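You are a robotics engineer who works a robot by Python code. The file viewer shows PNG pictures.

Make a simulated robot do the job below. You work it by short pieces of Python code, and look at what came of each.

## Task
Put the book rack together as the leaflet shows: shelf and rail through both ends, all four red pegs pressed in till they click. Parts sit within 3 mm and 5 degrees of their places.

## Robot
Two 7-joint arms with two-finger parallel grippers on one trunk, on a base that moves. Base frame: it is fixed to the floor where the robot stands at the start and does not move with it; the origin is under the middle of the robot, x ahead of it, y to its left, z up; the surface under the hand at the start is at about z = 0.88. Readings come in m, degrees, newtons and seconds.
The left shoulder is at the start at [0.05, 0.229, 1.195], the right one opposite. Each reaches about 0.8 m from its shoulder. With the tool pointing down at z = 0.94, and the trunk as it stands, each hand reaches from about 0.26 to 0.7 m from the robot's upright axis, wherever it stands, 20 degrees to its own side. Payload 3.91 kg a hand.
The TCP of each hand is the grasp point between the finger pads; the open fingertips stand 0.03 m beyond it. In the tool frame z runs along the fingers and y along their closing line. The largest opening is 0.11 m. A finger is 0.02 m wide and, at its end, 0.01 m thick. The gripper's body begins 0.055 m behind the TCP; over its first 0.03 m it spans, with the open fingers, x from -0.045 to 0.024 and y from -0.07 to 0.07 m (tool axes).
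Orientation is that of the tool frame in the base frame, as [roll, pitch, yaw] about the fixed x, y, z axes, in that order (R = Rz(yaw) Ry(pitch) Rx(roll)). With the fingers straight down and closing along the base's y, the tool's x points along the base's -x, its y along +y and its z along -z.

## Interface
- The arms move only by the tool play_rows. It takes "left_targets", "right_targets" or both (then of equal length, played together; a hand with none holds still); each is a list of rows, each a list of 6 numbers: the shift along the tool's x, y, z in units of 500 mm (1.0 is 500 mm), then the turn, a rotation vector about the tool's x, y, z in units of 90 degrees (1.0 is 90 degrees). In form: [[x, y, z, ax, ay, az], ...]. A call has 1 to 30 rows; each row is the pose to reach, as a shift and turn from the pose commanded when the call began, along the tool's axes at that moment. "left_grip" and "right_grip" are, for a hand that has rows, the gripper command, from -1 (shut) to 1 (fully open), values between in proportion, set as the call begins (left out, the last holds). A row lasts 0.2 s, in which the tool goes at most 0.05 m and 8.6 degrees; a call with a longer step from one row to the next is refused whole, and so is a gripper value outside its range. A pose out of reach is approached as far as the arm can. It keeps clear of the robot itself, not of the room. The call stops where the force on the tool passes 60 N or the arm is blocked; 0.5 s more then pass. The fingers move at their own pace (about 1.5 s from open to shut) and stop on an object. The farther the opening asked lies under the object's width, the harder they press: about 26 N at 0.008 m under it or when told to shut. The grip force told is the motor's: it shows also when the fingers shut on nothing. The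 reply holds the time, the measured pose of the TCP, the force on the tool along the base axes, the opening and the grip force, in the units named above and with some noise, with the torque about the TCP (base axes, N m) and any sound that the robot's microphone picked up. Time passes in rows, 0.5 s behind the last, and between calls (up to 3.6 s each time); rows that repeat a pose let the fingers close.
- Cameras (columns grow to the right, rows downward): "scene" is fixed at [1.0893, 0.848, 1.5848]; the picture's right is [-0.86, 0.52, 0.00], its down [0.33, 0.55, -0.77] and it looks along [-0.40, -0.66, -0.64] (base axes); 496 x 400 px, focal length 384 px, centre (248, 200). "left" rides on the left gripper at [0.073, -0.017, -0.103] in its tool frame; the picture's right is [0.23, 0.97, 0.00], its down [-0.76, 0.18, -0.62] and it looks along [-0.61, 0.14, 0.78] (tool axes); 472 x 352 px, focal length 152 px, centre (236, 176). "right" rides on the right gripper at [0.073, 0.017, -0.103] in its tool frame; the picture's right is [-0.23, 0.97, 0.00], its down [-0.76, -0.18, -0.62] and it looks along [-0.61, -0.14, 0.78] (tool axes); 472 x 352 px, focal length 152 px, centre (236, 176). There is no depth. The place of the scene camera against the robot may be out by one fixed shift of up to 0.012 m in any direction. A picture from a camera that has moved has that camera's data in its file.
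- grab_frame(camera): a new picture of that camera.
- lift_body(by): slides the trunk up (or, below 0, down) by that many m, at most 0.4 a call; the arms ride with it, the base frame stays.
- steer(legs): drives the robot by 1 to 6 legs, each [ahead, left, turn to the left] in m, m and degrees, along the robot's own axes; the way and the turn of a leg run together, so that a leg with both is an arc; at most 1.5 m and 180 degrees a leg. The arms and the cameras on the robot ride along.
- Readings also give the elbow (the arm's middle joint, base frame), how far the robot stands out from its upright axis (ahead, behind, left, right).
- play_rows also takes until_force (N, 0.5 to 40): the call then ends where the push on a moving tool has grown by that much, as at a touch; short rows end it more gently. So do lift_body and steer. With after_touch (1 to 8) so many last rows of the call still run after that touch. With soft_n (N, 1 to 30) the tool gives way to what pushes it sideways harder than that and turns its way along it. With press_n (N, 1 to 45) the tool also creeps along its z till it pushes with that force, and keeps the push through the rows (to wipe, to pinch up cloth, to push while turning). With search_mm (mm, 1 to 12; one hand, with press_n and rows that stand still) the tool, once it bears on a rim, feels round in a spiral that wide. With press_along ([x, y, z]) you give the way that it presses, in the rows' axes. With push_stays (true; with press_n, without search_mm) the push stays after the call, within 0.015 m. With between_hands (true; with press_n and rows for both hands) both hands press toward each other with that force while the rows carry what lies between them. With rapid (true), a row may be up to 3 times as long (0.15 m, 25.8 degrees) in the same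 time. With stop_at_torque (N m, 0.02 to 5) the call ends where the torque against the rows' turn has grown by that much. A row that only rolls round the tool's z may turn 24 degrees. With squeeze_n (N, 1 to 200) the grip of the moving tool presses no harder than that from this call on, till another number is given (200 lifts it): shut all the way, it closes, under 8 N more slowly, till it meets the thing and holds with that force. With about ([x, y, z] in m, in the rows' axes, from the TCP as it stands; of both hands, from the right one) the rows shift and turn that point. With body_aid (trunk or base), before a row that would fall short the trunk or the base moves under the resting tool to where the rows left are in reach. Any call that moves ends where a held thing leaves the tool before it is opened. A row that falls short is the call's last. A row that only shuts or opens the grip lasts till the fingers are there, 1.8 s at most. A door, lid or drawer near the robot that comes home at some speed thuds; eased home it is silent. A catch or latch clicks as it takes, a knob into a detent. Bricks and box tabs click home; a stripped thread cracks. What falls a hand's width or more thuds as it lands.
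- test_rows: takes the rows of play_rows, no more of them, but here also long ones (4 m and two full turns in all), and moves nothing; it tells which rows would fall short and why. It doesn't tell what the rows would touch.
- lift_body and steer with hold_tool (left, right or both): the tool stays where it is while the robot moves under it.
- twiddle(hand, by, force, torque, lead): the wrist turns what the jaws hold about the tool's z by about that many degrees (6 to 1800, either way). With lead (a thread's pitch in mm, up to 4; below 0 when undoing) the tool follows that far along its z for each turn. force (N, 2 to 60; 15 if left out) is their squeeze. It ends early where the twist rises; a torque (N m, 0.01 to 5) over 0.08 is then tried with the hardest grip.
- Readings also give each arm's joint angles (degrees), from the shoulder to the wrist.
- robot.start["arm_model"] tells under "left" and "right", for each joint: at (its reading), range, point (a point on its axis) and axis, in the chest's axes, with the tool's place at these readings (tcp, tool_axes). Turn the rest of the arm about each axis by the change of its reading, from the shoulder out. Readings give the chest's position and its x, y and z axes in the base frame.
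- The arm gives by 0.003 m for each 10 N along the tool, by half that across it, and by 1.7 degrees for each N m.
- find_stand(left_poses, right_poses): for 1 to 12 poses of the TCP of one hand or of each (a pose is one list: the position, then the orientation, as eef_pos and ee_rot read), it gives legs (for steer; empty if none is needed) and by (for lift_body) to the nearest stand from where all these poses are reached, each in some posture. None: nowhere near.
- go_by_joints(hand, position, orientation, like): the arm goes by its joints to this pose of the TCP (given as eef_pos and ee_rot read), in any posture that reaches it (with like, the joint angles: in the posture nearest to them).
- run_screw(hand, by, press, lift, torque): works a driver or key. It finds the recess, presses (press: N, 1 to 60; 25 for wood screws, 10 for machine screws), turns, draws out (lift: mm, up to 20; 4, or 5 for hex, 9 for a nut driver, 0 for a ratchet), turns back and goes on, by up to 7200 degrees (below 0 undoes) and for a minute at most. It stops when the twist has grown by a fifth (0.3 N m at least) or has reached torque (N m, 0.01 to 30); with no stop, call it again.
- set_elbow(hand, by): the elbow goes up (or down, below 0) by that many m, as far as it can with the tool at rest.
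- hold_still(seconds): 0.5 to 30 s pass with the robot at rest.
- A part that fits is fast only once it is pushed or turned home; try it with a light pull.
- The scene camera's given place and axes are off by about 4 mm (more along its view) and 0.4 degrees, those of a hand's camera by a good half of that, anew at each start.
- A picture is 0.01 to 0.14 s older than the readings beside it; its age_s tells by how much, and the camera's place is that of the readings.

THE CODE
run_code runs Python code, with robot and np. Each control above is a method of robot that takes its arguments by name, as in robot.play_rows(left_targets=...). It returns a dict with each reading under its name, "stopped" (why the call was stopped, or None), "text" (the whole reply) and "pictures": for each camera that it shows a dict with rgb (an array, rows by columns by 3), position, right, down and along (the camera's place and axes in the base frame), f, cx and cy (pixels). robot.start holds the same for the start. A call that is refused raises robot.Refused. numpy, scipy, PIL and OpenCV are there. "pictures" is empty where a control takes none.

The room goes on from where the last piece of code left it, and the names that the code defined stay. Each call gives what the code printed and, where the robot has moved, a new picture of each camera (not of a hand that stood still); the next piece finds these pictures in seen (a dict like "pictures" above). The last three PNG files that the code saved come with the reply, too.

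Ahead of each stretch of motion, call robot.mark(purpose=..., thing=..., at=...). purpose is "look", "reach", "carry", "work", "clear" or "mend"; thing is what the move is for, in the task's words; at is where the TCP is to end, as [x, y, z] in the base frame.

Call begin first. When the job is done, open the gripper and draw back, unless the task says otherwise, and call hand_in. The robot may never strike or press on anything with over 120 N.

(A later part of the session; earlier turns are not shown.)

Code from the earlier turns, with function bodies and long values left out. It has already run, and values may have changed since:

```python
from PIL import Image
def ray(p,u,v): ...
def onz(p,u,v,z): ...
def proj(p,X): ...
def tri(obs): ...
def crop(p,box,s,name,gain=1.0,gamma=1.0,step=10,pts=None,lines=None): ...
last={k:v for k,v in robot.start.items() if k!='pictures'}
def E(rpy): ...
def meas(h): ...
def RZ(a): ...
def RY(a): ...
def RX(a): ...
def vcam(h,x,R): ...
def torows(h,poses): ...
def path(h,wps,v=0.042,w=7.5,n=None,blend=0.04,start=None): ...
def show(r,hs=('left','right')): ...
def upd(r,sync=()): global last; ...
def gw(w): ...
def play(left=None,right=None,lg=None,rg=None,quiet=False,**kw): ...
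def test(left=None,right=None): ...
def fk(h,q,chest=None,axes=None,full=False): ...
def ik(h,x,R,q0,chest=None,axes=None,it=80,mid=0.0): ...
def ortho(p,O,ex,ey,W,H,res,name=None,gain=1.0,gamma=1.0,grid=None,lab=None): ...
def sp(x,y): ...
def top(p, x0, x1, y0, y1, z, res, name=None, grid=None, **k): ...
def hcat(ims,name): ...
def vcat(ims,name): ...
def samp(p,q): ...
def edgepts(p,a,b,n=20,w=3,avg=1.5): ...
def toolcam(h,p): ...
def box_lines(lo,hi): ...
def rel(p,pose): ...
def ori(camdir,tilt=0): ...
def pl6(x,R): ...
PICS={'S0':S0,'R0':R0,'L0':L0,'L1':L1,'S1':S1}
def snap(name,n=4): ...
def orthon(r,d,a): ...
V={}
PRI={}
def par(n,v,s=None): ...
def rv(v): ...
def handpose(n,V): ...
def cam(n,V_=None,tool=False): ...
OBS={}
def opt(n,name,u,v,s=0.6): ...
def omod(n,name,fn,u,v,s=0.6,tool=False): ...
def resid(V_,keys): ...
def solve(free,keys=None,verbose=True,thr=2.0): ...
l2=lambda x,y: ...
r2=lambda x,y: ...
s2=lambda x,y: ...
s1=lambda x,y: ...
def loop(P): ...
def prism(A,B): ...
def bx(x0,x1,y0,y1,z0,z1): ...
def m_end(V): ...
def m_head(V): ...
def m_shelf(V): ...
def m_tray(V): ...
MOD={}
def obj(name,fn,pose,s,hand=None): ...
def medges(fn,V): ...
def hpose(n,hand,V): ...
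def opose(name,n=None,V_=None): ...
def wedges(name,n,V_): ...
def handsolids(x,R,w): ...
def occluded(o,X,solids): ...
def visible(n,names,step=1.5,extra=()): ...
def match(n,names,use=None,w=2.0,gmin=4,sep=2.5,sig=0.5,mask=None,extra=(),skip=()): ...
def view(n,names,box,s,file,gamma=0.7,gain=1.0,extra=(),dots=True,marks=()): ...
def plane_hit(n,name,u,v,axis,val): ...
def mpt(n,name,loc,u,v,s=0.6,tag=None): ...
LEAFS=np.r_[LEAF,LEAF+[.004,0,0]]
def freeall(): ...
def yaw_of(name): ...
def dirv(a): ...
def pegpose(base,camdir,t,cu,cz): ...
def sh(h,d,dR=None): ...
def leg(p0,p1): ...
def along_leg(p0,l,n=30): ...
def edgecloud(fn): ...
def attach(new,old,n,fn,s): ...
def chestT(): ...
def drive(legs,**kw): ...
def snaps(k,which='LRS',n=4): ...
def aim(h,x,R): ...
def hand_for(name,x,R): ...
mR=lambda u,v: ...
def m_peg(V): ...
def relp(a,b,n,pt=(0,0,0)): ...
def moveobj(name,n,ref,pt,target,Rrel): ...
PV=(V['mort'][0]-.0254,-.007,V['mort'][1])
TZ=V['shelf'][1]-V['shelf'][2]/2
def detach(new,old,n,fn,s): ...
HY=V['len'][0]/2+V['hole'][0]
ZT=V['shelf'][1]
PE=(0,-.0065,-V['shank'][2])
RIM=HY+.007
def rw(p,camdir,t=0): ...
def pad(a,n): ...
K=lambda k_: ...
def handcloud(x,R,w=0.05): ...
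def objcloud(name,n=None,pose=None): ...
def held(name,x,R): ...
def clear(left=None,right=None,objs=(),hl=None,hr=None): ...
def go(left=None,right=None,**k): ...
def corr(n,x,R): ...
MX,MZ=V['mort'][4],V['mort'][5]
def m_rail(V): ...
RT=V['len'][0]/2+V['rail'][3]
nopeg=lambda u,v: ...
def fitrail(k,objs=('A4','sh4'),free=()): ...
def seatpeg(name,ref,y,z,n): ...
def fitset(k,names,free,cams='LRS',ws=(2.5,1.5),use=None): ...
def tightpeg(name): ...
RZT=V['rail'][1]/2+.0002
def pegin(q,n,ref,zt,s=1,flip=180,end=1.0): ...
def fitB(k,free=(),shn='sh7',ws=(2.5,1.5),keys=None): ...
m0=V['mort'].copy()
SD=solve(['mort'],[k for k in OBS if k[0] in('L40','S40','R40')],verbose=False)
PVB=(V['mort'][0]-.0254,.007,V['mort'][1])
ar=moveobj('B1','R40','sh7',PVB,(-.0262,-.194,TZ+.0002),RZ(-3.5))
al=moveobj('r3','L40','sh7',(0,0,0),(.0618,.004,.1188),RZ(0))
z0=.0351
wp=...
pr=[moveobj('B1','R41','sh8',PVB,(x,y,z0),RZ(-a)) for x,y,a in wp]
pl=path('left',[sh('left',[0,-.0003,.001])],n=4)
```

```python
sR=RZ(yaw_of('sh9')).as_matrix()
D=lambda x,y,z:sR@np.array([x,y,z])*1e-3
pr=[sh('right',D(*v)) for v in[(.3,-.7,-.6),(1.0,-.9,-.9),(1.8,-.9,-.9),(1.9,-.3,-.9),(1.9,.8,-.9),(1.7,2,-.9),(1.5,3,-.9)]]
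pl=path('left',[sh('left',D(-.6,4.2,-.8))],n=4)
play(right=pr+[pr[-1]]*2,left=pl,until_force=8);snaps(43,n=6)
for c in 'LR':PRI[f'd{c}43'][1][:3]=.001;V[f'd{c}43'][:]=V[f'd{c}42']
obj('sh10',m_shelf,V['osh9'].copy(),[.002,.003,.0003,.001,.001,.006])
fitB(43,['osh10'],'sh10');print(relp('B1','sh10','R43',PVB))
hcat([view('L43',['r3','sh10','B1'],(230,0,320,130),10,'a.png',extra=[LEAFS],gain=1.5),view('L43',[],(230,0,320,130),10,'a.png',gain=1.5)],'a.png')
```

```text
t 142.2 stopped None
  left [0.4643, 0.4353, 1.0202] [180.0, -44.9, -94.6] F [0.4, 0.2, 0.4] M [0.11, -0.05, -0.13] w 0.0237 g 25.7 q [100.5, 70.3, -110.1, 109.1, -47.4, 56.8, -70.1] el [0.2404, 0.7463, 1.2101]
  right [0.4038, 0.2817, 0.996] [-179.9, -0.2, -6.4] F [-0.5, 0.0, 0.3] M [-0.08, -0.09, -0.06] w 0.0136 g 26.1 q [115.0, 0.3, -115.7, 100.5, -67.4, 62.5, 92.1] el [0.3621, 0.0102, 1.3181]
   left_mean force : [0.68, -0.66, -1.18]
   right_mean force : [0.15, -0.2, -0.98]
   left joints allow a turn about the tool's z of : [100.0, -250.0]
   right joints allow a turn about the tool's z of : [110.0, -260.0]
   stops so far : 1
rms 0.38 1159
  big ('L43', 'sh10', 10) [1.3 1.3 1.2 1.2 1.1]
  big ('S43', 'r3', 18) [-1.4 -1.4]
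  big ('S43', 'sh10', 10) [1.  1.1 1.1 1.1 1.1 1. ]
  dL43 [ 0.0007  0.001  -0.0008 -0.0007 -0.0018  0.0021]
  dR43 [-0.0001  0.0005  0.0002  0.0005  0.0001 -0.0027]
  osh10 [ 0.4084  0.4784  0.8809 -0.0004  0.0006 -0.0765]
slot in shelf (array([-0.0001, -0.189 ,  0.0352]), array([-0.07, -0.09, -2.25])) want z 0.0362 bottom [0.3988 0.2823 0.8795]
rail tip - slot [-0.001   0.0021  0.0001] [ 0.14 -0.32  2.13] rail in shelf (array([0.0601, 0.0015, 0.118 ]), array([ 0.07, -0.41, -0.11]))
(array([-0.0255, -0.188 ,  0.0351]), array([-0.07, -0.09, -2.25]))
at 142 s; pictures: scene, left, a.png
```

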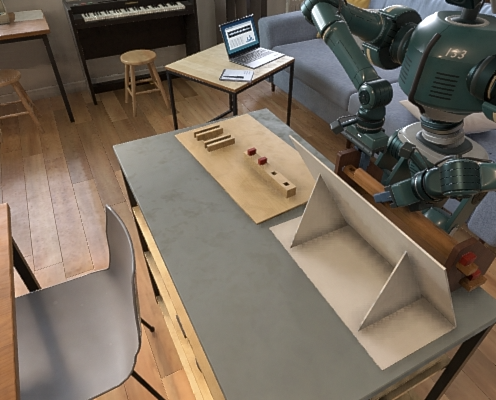

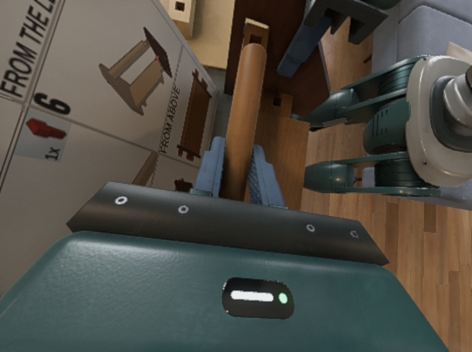

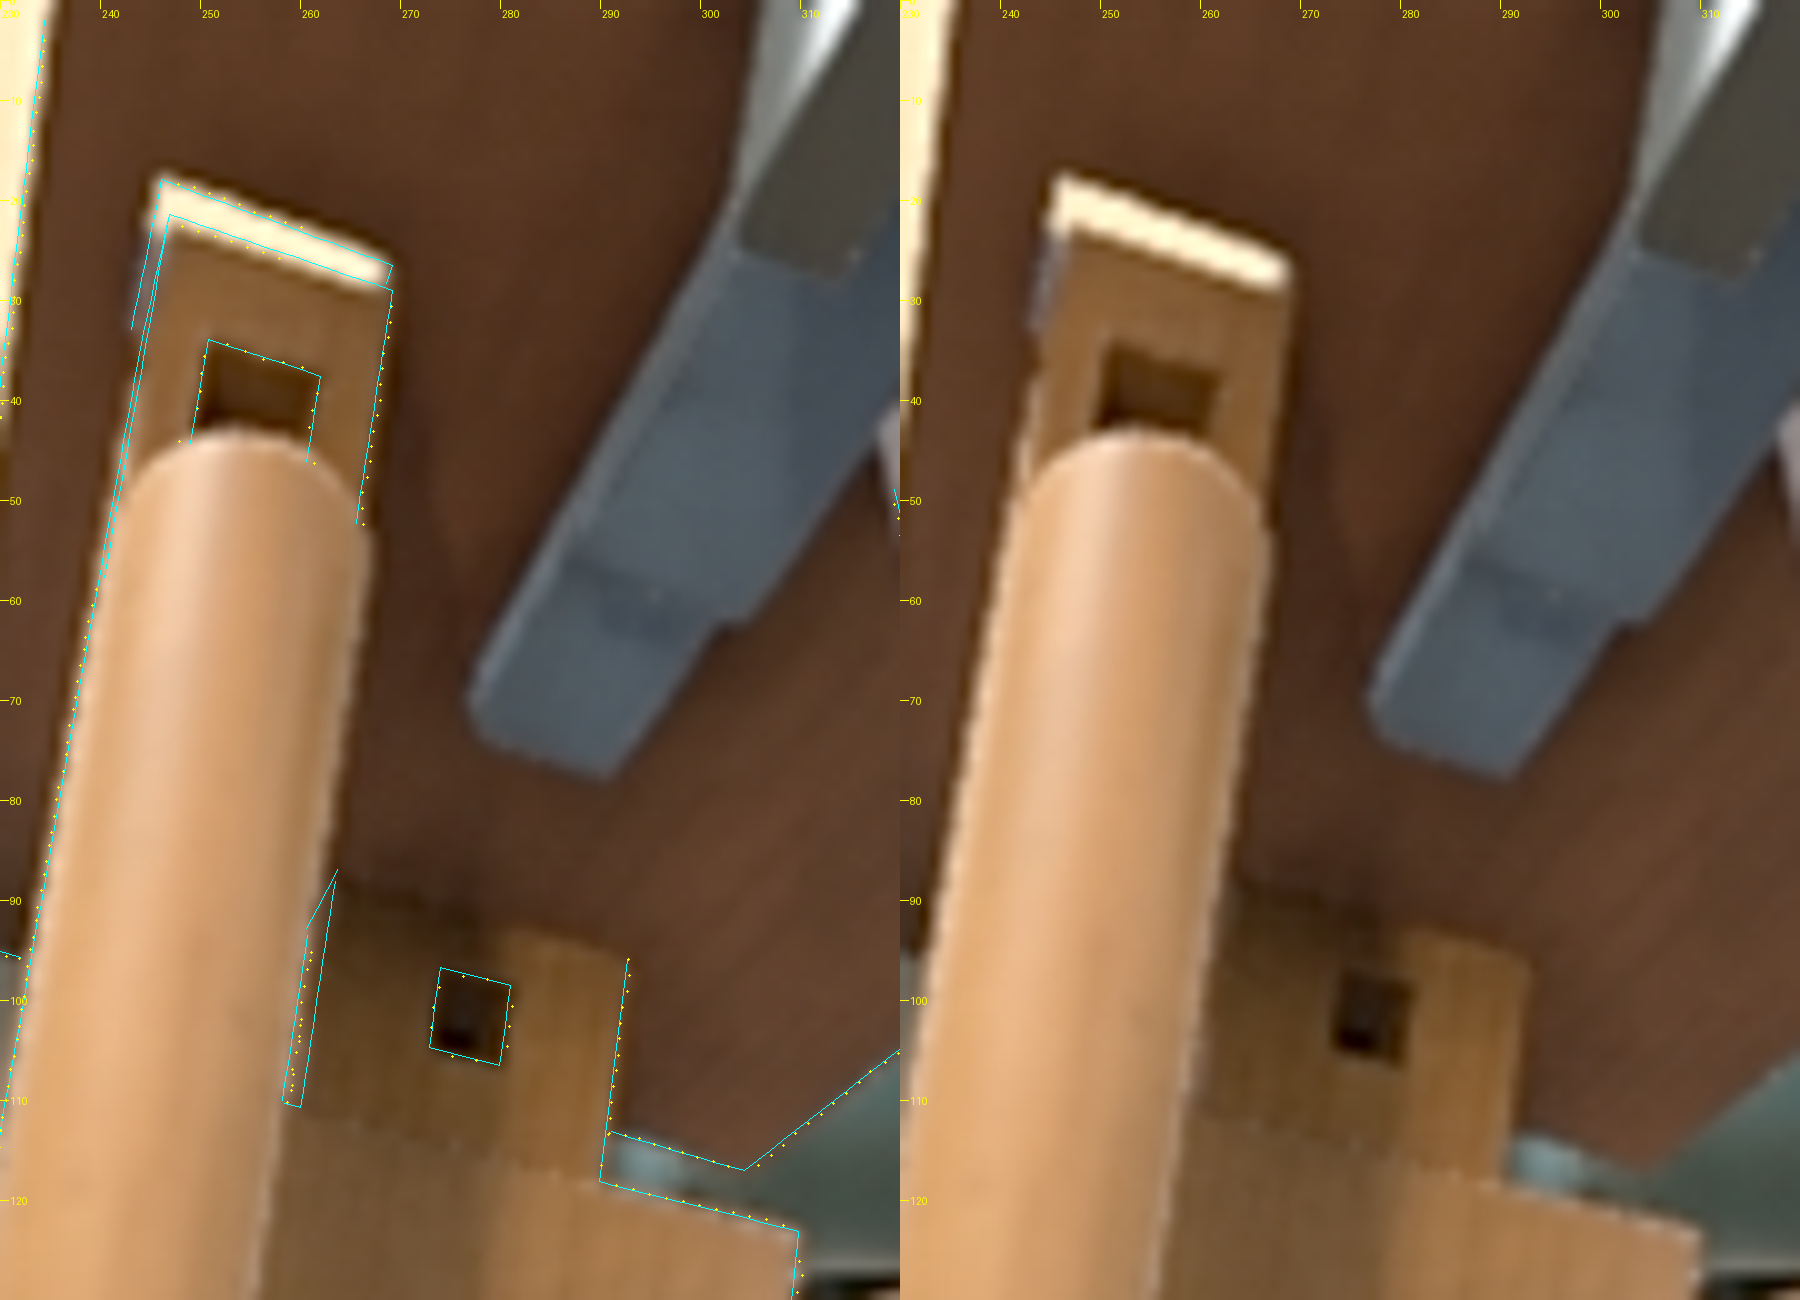

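```python
p0=relp('B1','sh10','R43',PVB)[0]
wp=[(0,0,2.25),(0,.0005,2.25),(0,.0013,2.25),(0,.0022,2.2),(0,.0031,2),(0,.004,1.5),(0,.005,.9),(0,.0065,.3),(0,.0085,0)]
pr=[moveobj('B1','R43','sh10',PVB,p0+[x,y,.0001],RZ(-a)) for x,y,a in wp]
pl=[sh('left',D(*v)) for v in[(.7,0,0),(1.3,0,0),(1.4,0,0),(1.3,0,0),(1.1,0,0),(1.0,0,0)]]
play(right=pr+[pr[-1]]*2,left=pl,until_force=8);snaps(44,n=5)
for c in 'LR':PRI[f'd{c}44'][1][:3]=.001;V[f'd{c}44'][:]=V[f'd{c}43']
obj('sh11',m_shelf,V['osh10'].copy(),[.002,.003,.0003,.001,.001,.006])
fitB(44,['osh11'],'sh11');print(relp('B1','sh11','R44',PVB))
hcat([view('L44',['r3','sh11','B1'],(230,0,320,130),8,'a.png',extra=[LEAFS],gain=1.5),view('L44',[],(230,0,320,130),8,'a.png',gain=1.5)],'a.png')
```

```text
t 144.6 stopped None
  left [0.4656, 0.4349, 1.0201] [180.0, -44.9, -94.5] F [0.9, 0.4, 1.1] M [0.11, -0.06, -0.06] w 0.0237 g 26.4 q [100.4, 70.3, -109.9, 108.9, -47.4, 56.9, -70.2] el [0.239, 0.7477, 1.2104]
  right [0.4041, 0.2914, 0.998] [180.0, 0.0, -4.4] F [0.0, -1.4, -3.4] M [-0.06, -0.01, 0.0] w 0.0136 g 26.3 q [114.2, -1.4, -114.9, 98.2, -67.0, 63.5, 89.9] el [0.3645, 0.0206, 1.3115]
   left_mean force : [0.21, -0.32, -0.38]
   right_mean force : [-0.61, -0.18, -2.59]
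   left joints allow a turn about the tool's z of : [100.0, -250.0]
   right joints allow a turn about the tool's z of : [110.0, -260.0]
   stops so far : 1
rms 0.44 996
  big ('R44', 'sh11', 3) [ 1.1 -1.2]
  big ('S44', 'sh11', 10) [1.1 1.1 1.1 1. ]
  dL44 [ 0.0007  0.0021 -0.0007  0.0004  0.0014  0.0058]
  dR44 [ 0.0009  0.0022 -0.0016  0.0011 -0.0034 -0.0028]
  osh11 [ 0.4084  0.4783  0.881  -0.0002  0.0008 -0.0766]
slot in shelf (array([ 0.    , -0.178 ,  0.0353]), array([-0.13, -0.1 , -0.25])) want z 0.0362 bottom [0.4    0.2934 0.8797]
rail tip - slot [ 0.0009 -0.0102 -0.0003] [ 0.24 -0.13  0.45] rail in shelf (array([0.061 , 0.0024, 0.1179]), array([ 0.11, -0.23,  0.2 ]))
(array([-0.0254, -0.1778,  0.0353]), array([-0.13, -0.1 , -0.25]))
at 145 s; pictures: scene, right, a.png
```

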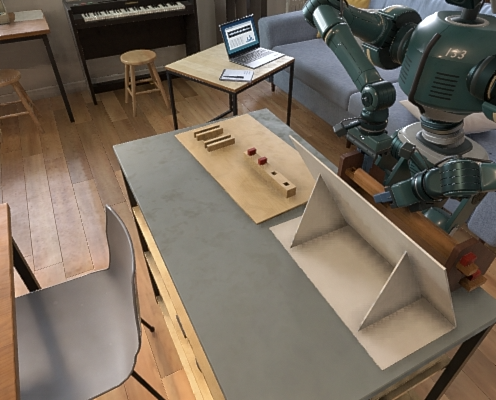

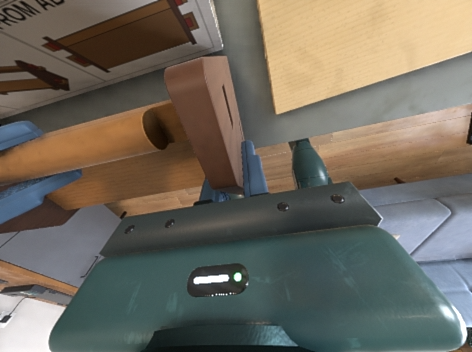

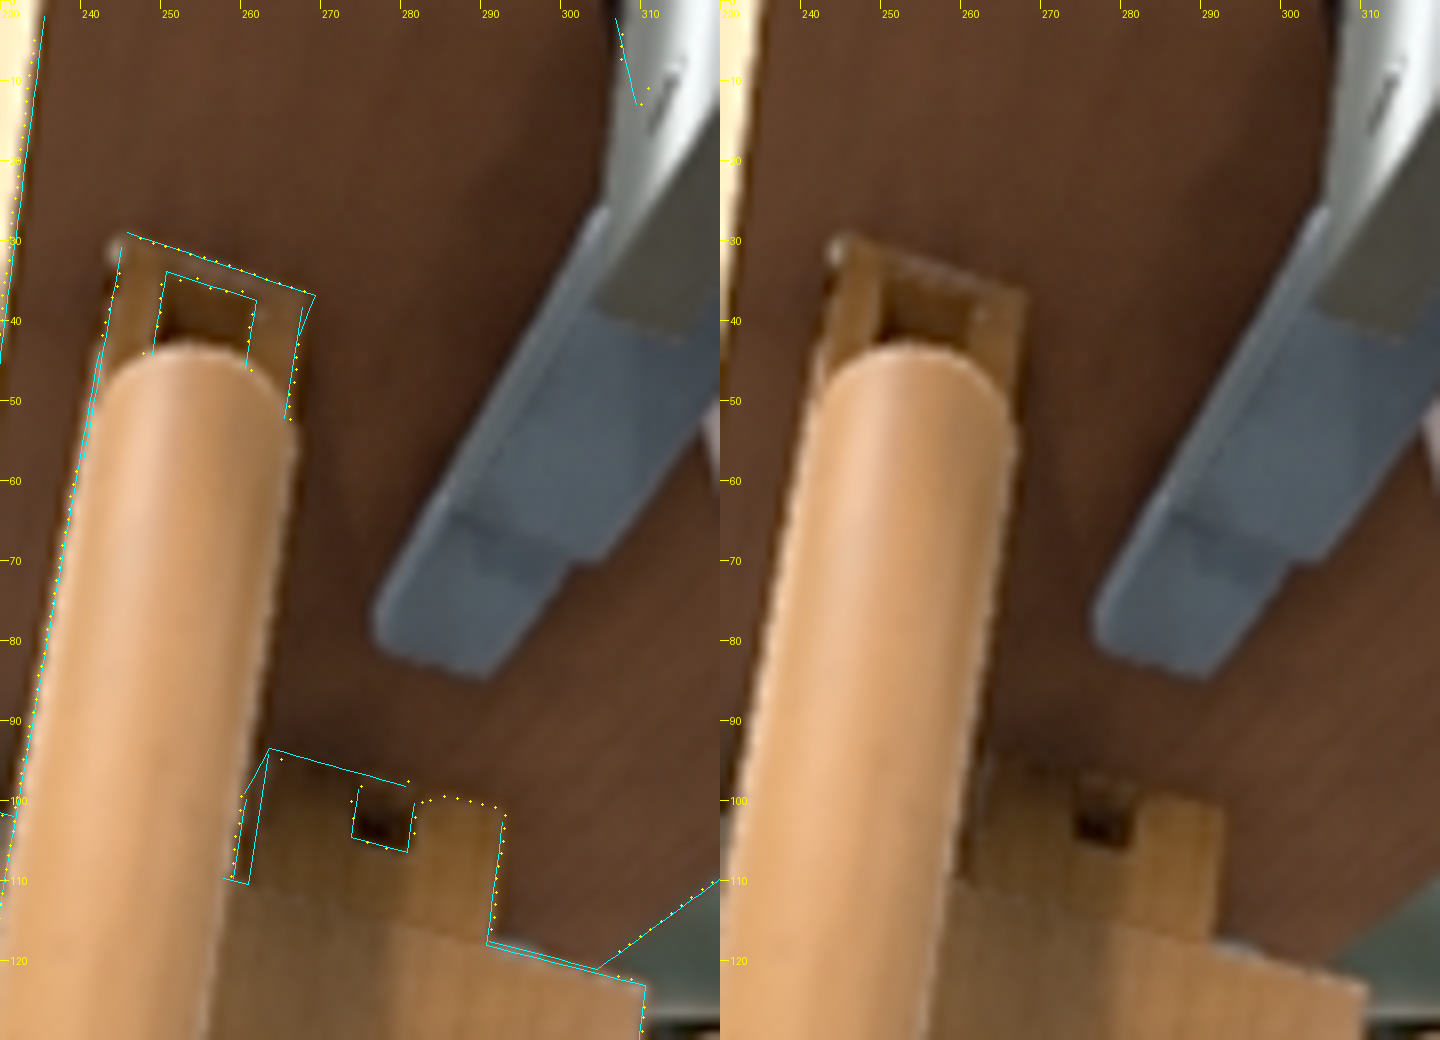

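```python
pr=path('right',[sh('right',D(-.5,29.5,-.6))],n=8);pl=path('left',[sh('left',D(-.3,-3.5,0))],n=8)
clear(pl,pr,hr='B1')
play(right=pr+[pr[-1]]*2,left=pl,until_force=10);snaps(45,n=5)
for c in 'LR':PRI[f'd{c}45'][1][:3]=.001;V[f'd{c}45'][:]=V[f'd{c}43']
obj('sh12',m_shelf,V['osh11'].copy(),[.002,.003,.0003,.001,.001,.006])
fitB(45,['osh12'],'sh12');print(relp('B1','sh12','R45',PVB))
hcat([view('L45',['r3','sh12','B1'],(200,0,340,170),6,'a.png',extra=[LEAFS],gain=1.5),view('R45',['r3','sh12','B1'],(150,20,310,190),6,'a.png',gain=1.1)],'a.png')
```

```text
{('left', 'leaflet'): (0.039, 3), ('B1', 'leaflet'): (0.007, 1), 'hands': (0.042, 7)}
t 146.8 stopped None
  left [0.4651, 0.4339, 1.0194] [180.0, -44.8, -94.4] F [0.2, 2.8, -0.9] M [0.08, -0.02, -0.02] w 0.0237 g 26.2 q [100.3, 70.1, -109.9, 109.1, -47.6, 56.5, -69.7] el [0.2409, 0.749, 1.2085]
  right [0.4065, 0.32, 0.9974] [180.0, -0.2, -4.3] F [0.2, -4.9, 2.9] M [0.0, -0.1, -0.16] w 0.0136 g 25.7 q [113.1, -6.1, -113.7, 92.9, -66.1, 64.7, 89.8] el [0.3638, 0.0446, 1.3096]
   left_mean force : [0.46, 3.18, -0.17]
   right_mean force : [-0.14, -4.13, 1.84]
   left joints allow a turn about the tool's z of : [100.0, -250.0]
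   right joints allow a turn about the tool's z of : [100.0, -260.0]
   stops so far : 1
rms 0.46 977
  big ('L45', 'B1', 13) [ 1.5 -0.2]
  dL45 [-0.0006  0.0008 -0.0028 -0.0066  0.0038  0.0015]
  dR45 [-0.0005  0.0013 -0.0013  0.0058 -0.0047 -0.0029]
  osh12 [ 0.4079  0.4798  0.8812 -0.0002  0.0011 -0.0765]
slot in shelf (array([-0.0002, -0.1512,  0.0348]), array([ 0.14, -0.36, -0.16])) want z 0.0362 bottom [0.4016 0.3216 0.8793]
rail tip - slot [ 0.     -0.0406 -0.0021] [-0.35  0.22  0.21] rail in shelf (array([ 0.06  , -0.0015,  0.1147]), array([-0.21, -0.14,  0.05]))
(array([-0.0256, -0.1512,  0.0346]), array([ 0.14, -0.36, -0.16]))
at 147 s; pictures: scene, right, a.png
```

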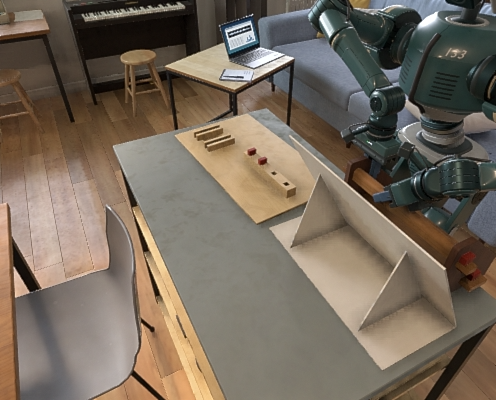

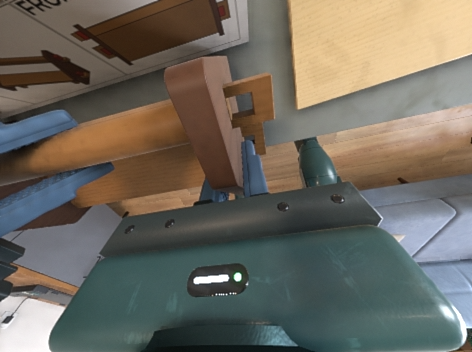

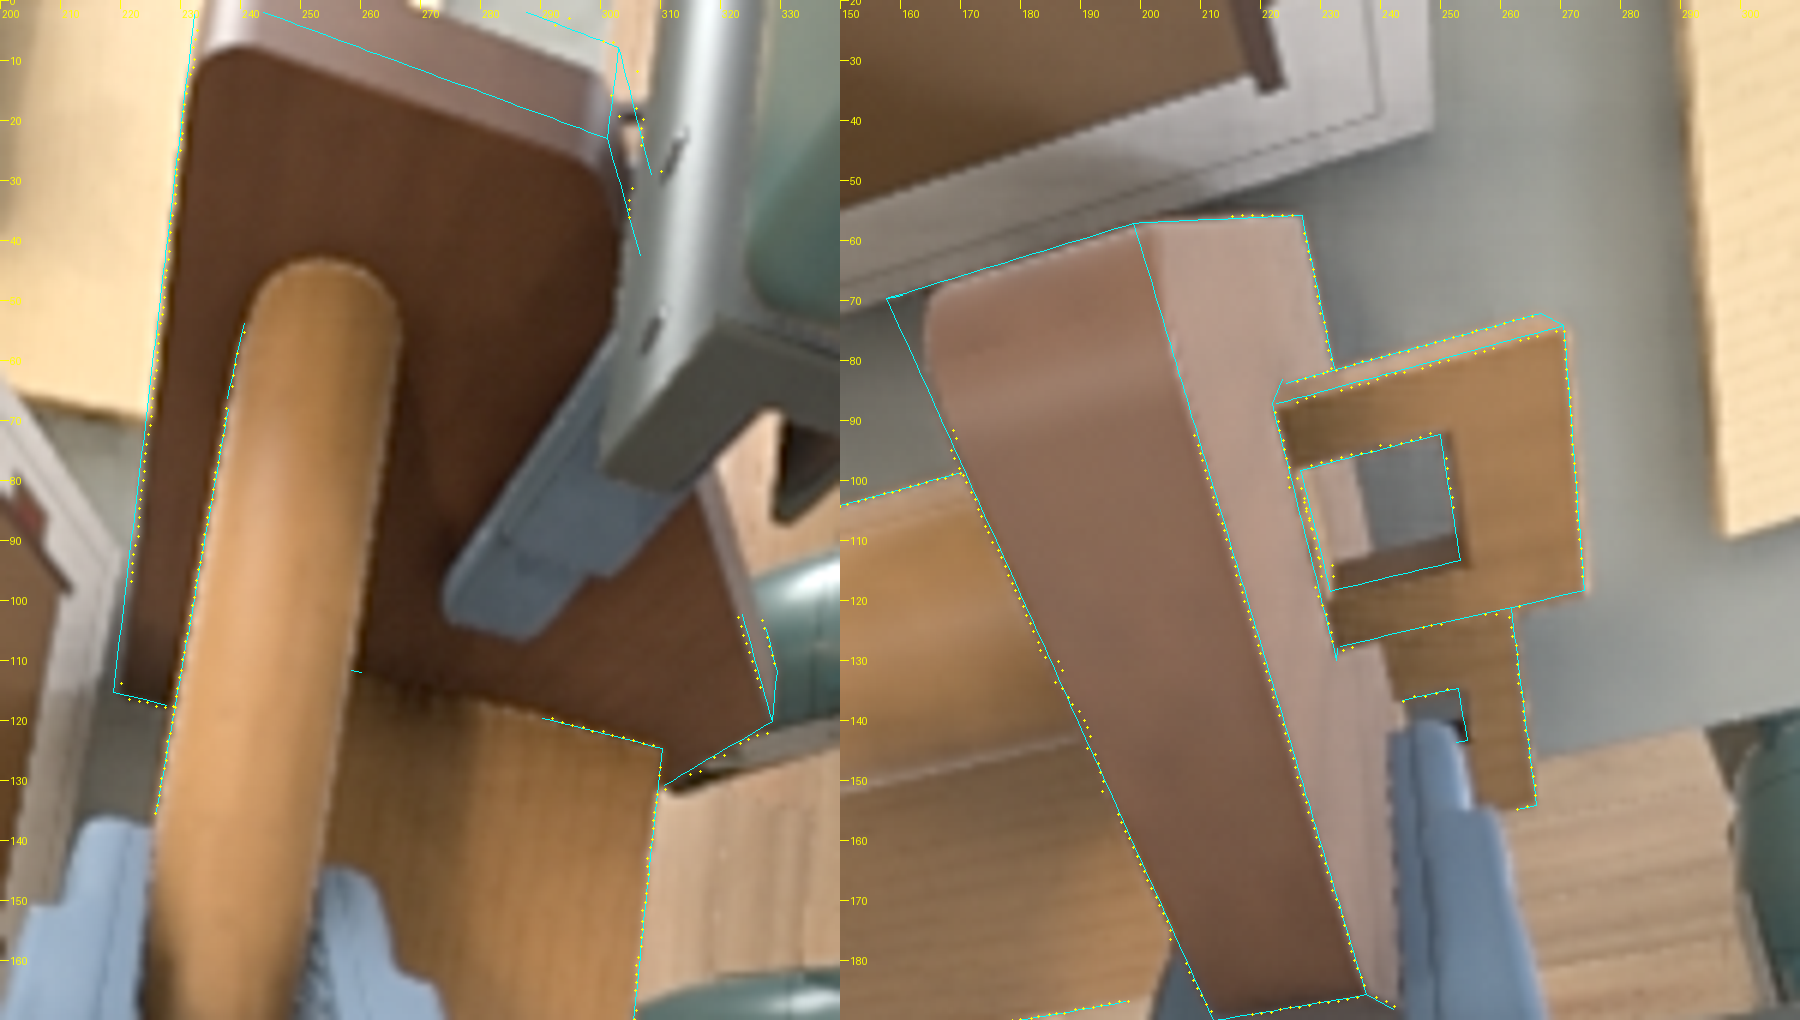

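```python
V['dL45'][:]=[0,.0005,-.0005,0,0,.002];V['dR45'][:]=[0,.002,-.0005,0,0,-.002];V['osh12'][:]=V['osh11']
fitB(45,['osh12'],'sh12',ws=(3,2,1.5));print(relp('B1','sh12','R45',PVB))
print('tenon tip beyond outer face',plane_hit('R45','B1',263.8,138,2,.0425)[1]+.007,plane_hit('R45','B1',272.5,97,2,.126)[1]+.007)
hcat([view('L45',['r3','sh12','B1'],(200,0,340,170),6,'a.png',extra=[LEAFS],gain=1.5),view('R45',['r3','sh12','B1'],(215,65,285,165),10,'a.png',gain=1.1)],'a.png')
```

```text
rms 0.44 1080
  big ('L45', 'B1', 13) [0.7 1.3 1.4]
  big ('R45', 'r3', 20) [1.2 1.2 1.3 1.4 1.5 1.5]
  big ('R45', 'sh12', 40) [0.9 1.2]
  dL45 [ 0.0003  0.0007  0.0001 -0.0005 -0.0009  0.0015]
  dR45 [ 0.0001  0.0014 -0.0016  0.003   0.0015 -0.0023]
  osh12 [ 0.4079  0.4793  0.8811 -0.0003  0.0009 -0.0752]
slot in shelf (array([-0.0002, -0.1509,  0.0346]), array([-0.04, -0.01, -0.2 ])) want z 0.0362 bottom [0.4015 0.3214 0.8791]
rail tip - slot [ 0.0003 -0.0407  0.0003] [ 0.2  -0.36  0.17] rail in shelf (array([ 0.061 , -0.0011,  0.118 ]), array([ 0.17, -0.37, -0.02]))
(array([-0.0256, -0.1508,  0.0346]), array([-0.04, -0.01, -0.2 ]))
tenon tip beyond outer face -0.025675873733185132 -0.02623084072525067
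at 147 s; pictures: a.png
```

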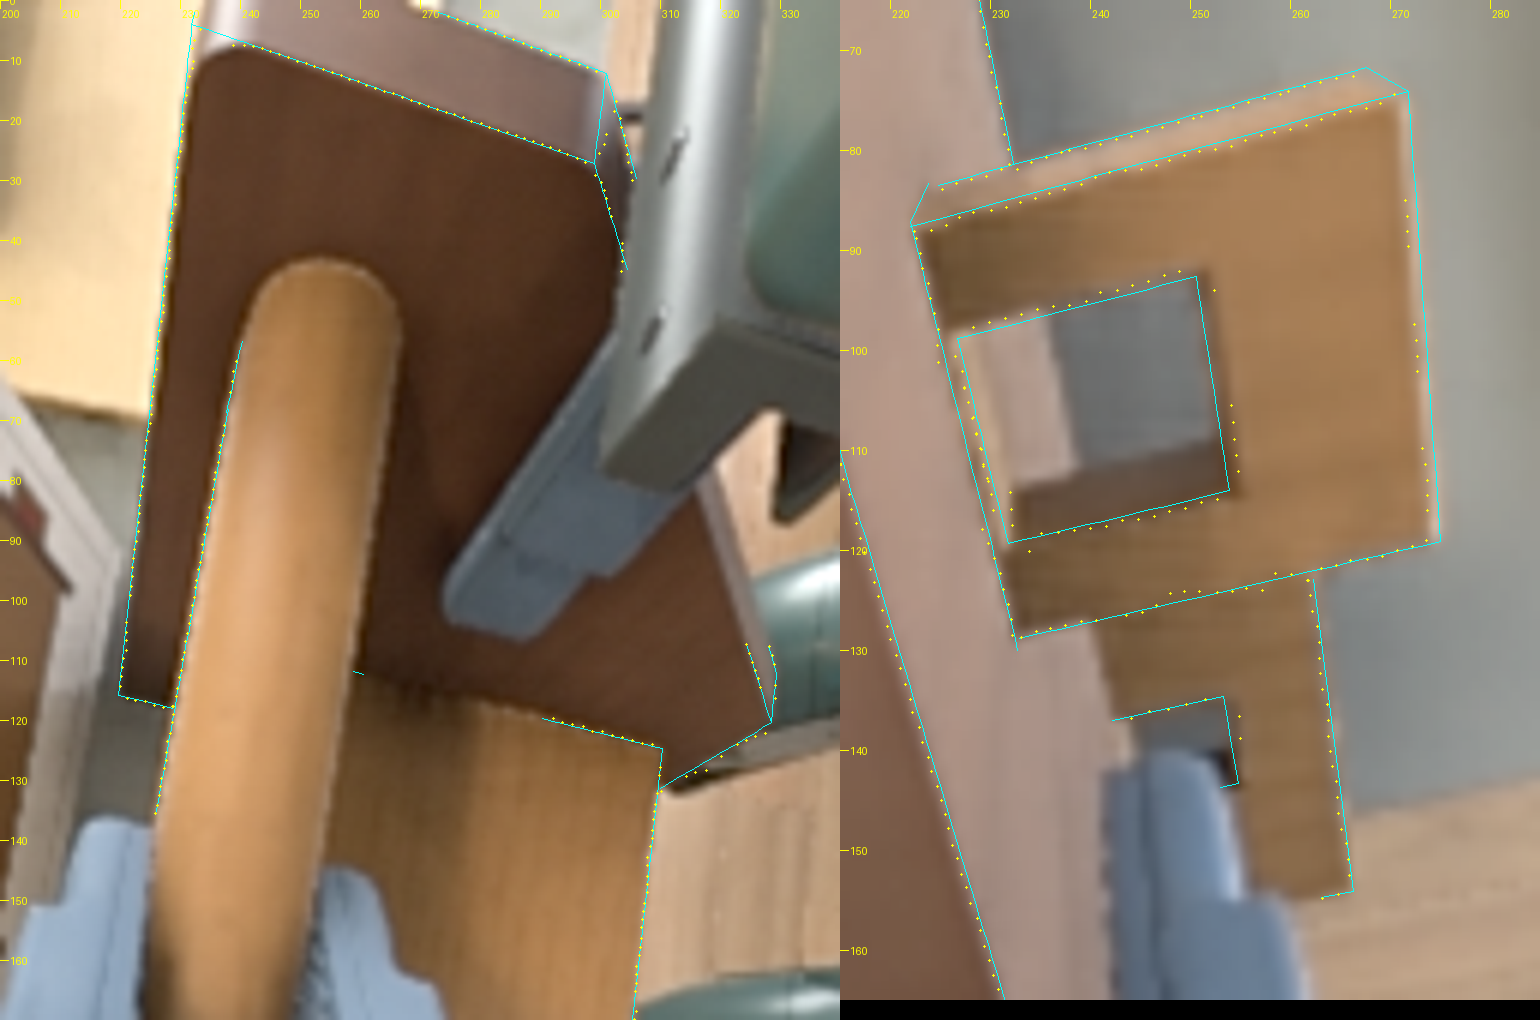

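```python
print({k:(v[0].__name__,v[1]) for k,v in MOD.items()})
print(HY,RIM,ZT,RZT,TZ,RT,MX,MZ,PE,PV,PVB)
print(last['text'])
for c in 'LRS':
    im=Image.fromarray(np.asarray(PICS[c+'45']['rgb']).astype(np.uint8));im.resize((im.width*2,im.height*2),Image.BICUBIC).save(f'v{c}.png')
```

```text
{'tray': ('m_tray', None), 'A0': ('m_end', None), 'B0': ('m_end', None), 'p1': ('m_head', None), 'p2': ('m_head', None), 'p3': ('m_head', None), 'p4': ('m_head', None), 'rail0': ('m_rail', None), 'sh0': ('m_shelf', None), 'A1': ('m_end', 'right'), 'q1': ('m_peg', 'left'), 'sh1': ('m_shelf', None), 'A2': ('m_end', None), 'sh2': ('m_shelf', None), 'A3': ('m_end', 'right'), 'sh3': ('m_shelf', 'right'), 'A4': ('m_end', None), 'sh4': ('m_shelf', None), 'q2': ('m_peg', 'left'), 'r1': ('m_rail', 'right'), 'A5': ('m_end', None), 'sh5': ('m_shelf', None), 'k1': ('m_peg', None), 'r2': ('m_rail', None), 'A6': ('m_end', None), 'sh6': ('m_shelf', None), 'k2': ('m_peg', None), 'B1': ('m_end', 'right'), 'r3': ('m_rail', 'left'), 'sh7': ('m_shelf', None), 'sh8': ('m_shelf', None), 'sh9': ('m_shelf', None), 'sh10': ('m_shelf', None), 'sh11': ('m_shelf', None), 'sh12': ('m_shelf', None)}
0.17151445507135937 0.17851445507135938 0.04292568766570037 0.006932023884345484 0.03616752708313234 0.19068984505387854 0.05518899607540486 0.11911835593476316 (0, -0.0065, np.float64(-0.02619628360483324)) (np.float64(-0.0311556479084345), -0.007, np.float64(0.03666624166871329)) (np.float64(-0.0311556479084345), 0.007, np.float64(0.03666624166871329))
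time: 146.8
left_eef_pos: [0.4651, 0.4339, 1.0194]
left_ee_rot: [180.0, -44.8, -94.4]
left_wrist_force: [0.2, 2.8, -0.9]
left_mean force: [0.46, 3.18, -0.17]
left_moment: [0.08, -0.02, -0.02]
left_width: 0.0237
left_finger_force: 26.2
left_joint angles: [100.3, 70.1, -109.9, 109.1, -47.6, 56.5, -69.7]
left_elbow: [0.2409, 0.749, 1.2085]
right_eef_pos: [0.4065, 0.32, 0.9974]
right_ee_rot: [180.0, -0.2, -4.3]
right_wrist_force: [0.2, -4.9, 2.9]
right_mean force: [-0.14, -4.13, 1.84]
right_moment: [0.0, -0.1, -0.16]
right_width: 0.0136
right_finger_force: 25.7
right_joint angles: [113.1, -6.1, -113.7, 92.9, -66.1, 64.7, 89.8]
right_elbow: [0.3638, 0.0446, 1.3096]
left joints allow a turn about the tool's z of: [100.0, -250.0]
right joints allow a turn about the tool's z of: [100.0, -260.0]
trunk travel left (down, up): [-0.414, 0.089]
robot x, y, heading: [0.0385, 0.242, -3.4]
stands out: [0.471, 0.295, 0.58, 0.295]
chest position: [0.0408, 0.2443, 1.1941]
chest axes: [[0.9985, -0.0554, 0.0001], [0.0554, 0.9985, 0.0001], [-0.0001, -0.0001, 1.0]]
stops so far: 1
at 147 s; pictures: vL.png, vR.png, vS.png
```

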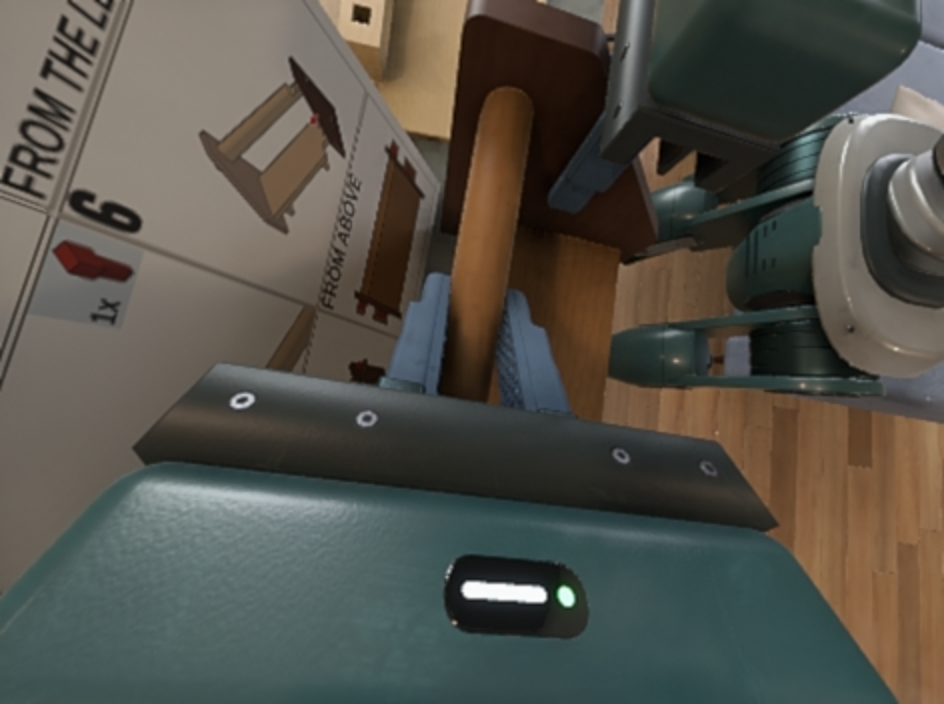

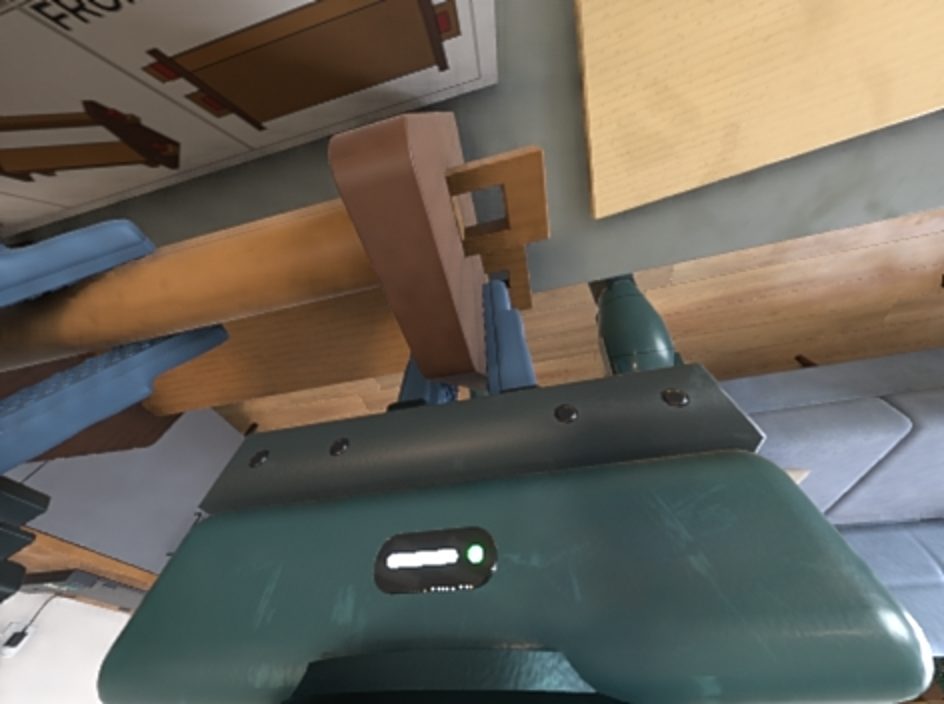

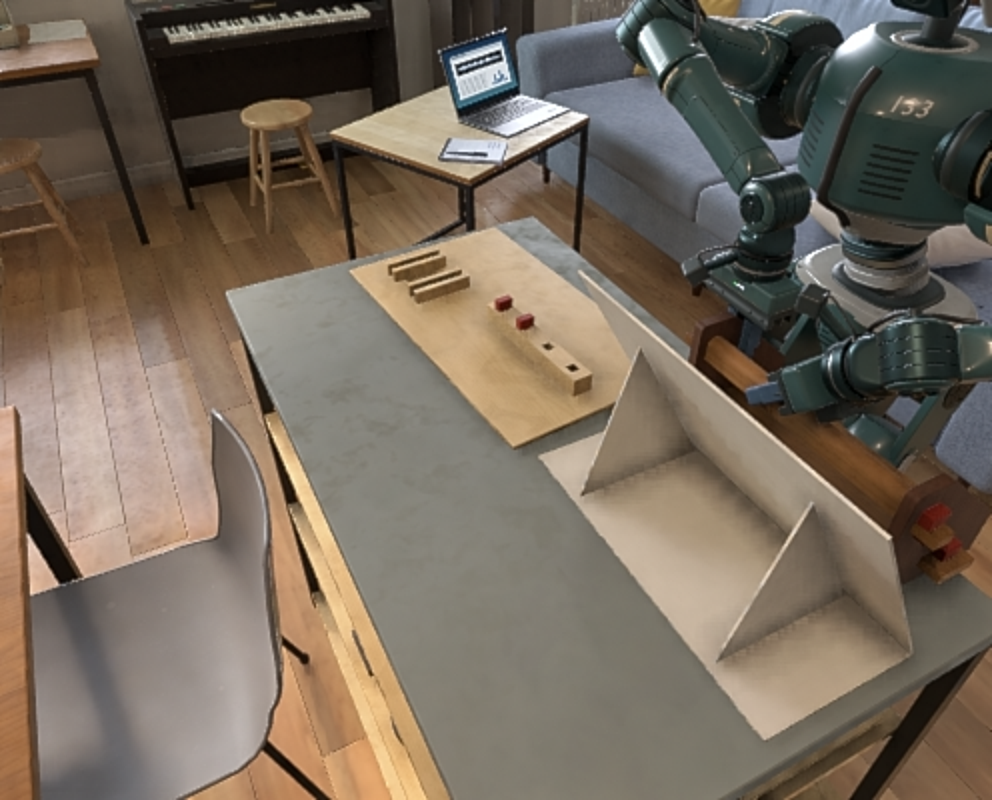

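```python
print({k:V[k].round(4) for k in ['end','mort','shelf','rail','len','hole','head','shank']})
print(relp('B1','sh12','R45',(V['mort'][0],.007,V['mort'][1])),relp('B1','sh12','R45',(MX,.007,MZ)),relp('r3','sh12','R45'),opose('B1','R45')[0])
view('R45',['r3','sh12','B1'],(200,55,290,165),9,'a.png')
crop(PICS['R45'],(200,55,290,165),9,'b.png',gamma=.7)
crop(PICS['L45'],(215,85,335,145),9,'c.png',gamma=.5,gain=1.5)
```

```text
{'end': array([0.1622, 0.0133, 0.1654, 0.0655, 0.0518]), 'mort': array([-0.0058,  0.0367,  0.0502,  0.015 ,  0.0552,  0.1191,  0.0247,  0.0148]), 'shelf': array([0.1201, 0.0429, 0.0135, 0.05  , 0.0414]), 'rail': array([0.026 , 0.0135, 0.0239, 0.0411]), 'len': array([0.2991]), 'hole': array([0.0219, 0.0119, 0.0138]), 'head': array([0.025 , 0.0132, 0.0162]), 'shank': array([0.0118, 0.013 , 0.0264, 0.0076, 0.0128])}
(array([-0.0002, -0.1509,  0.0346]), array([-0.04, -0.01, -0.2 ])) (array([ 0.0607, -0.1511,  0.1171]), array([-0.04, -0.01, -0.2 ])) (array([ 0.061 , -0.0011,  0.118 ]), array([ 0.17, -0.37, -0.02])) [0.4015 0.3214 0.8791]
at 147 s; pictures: a.png, b.png, c.png
```

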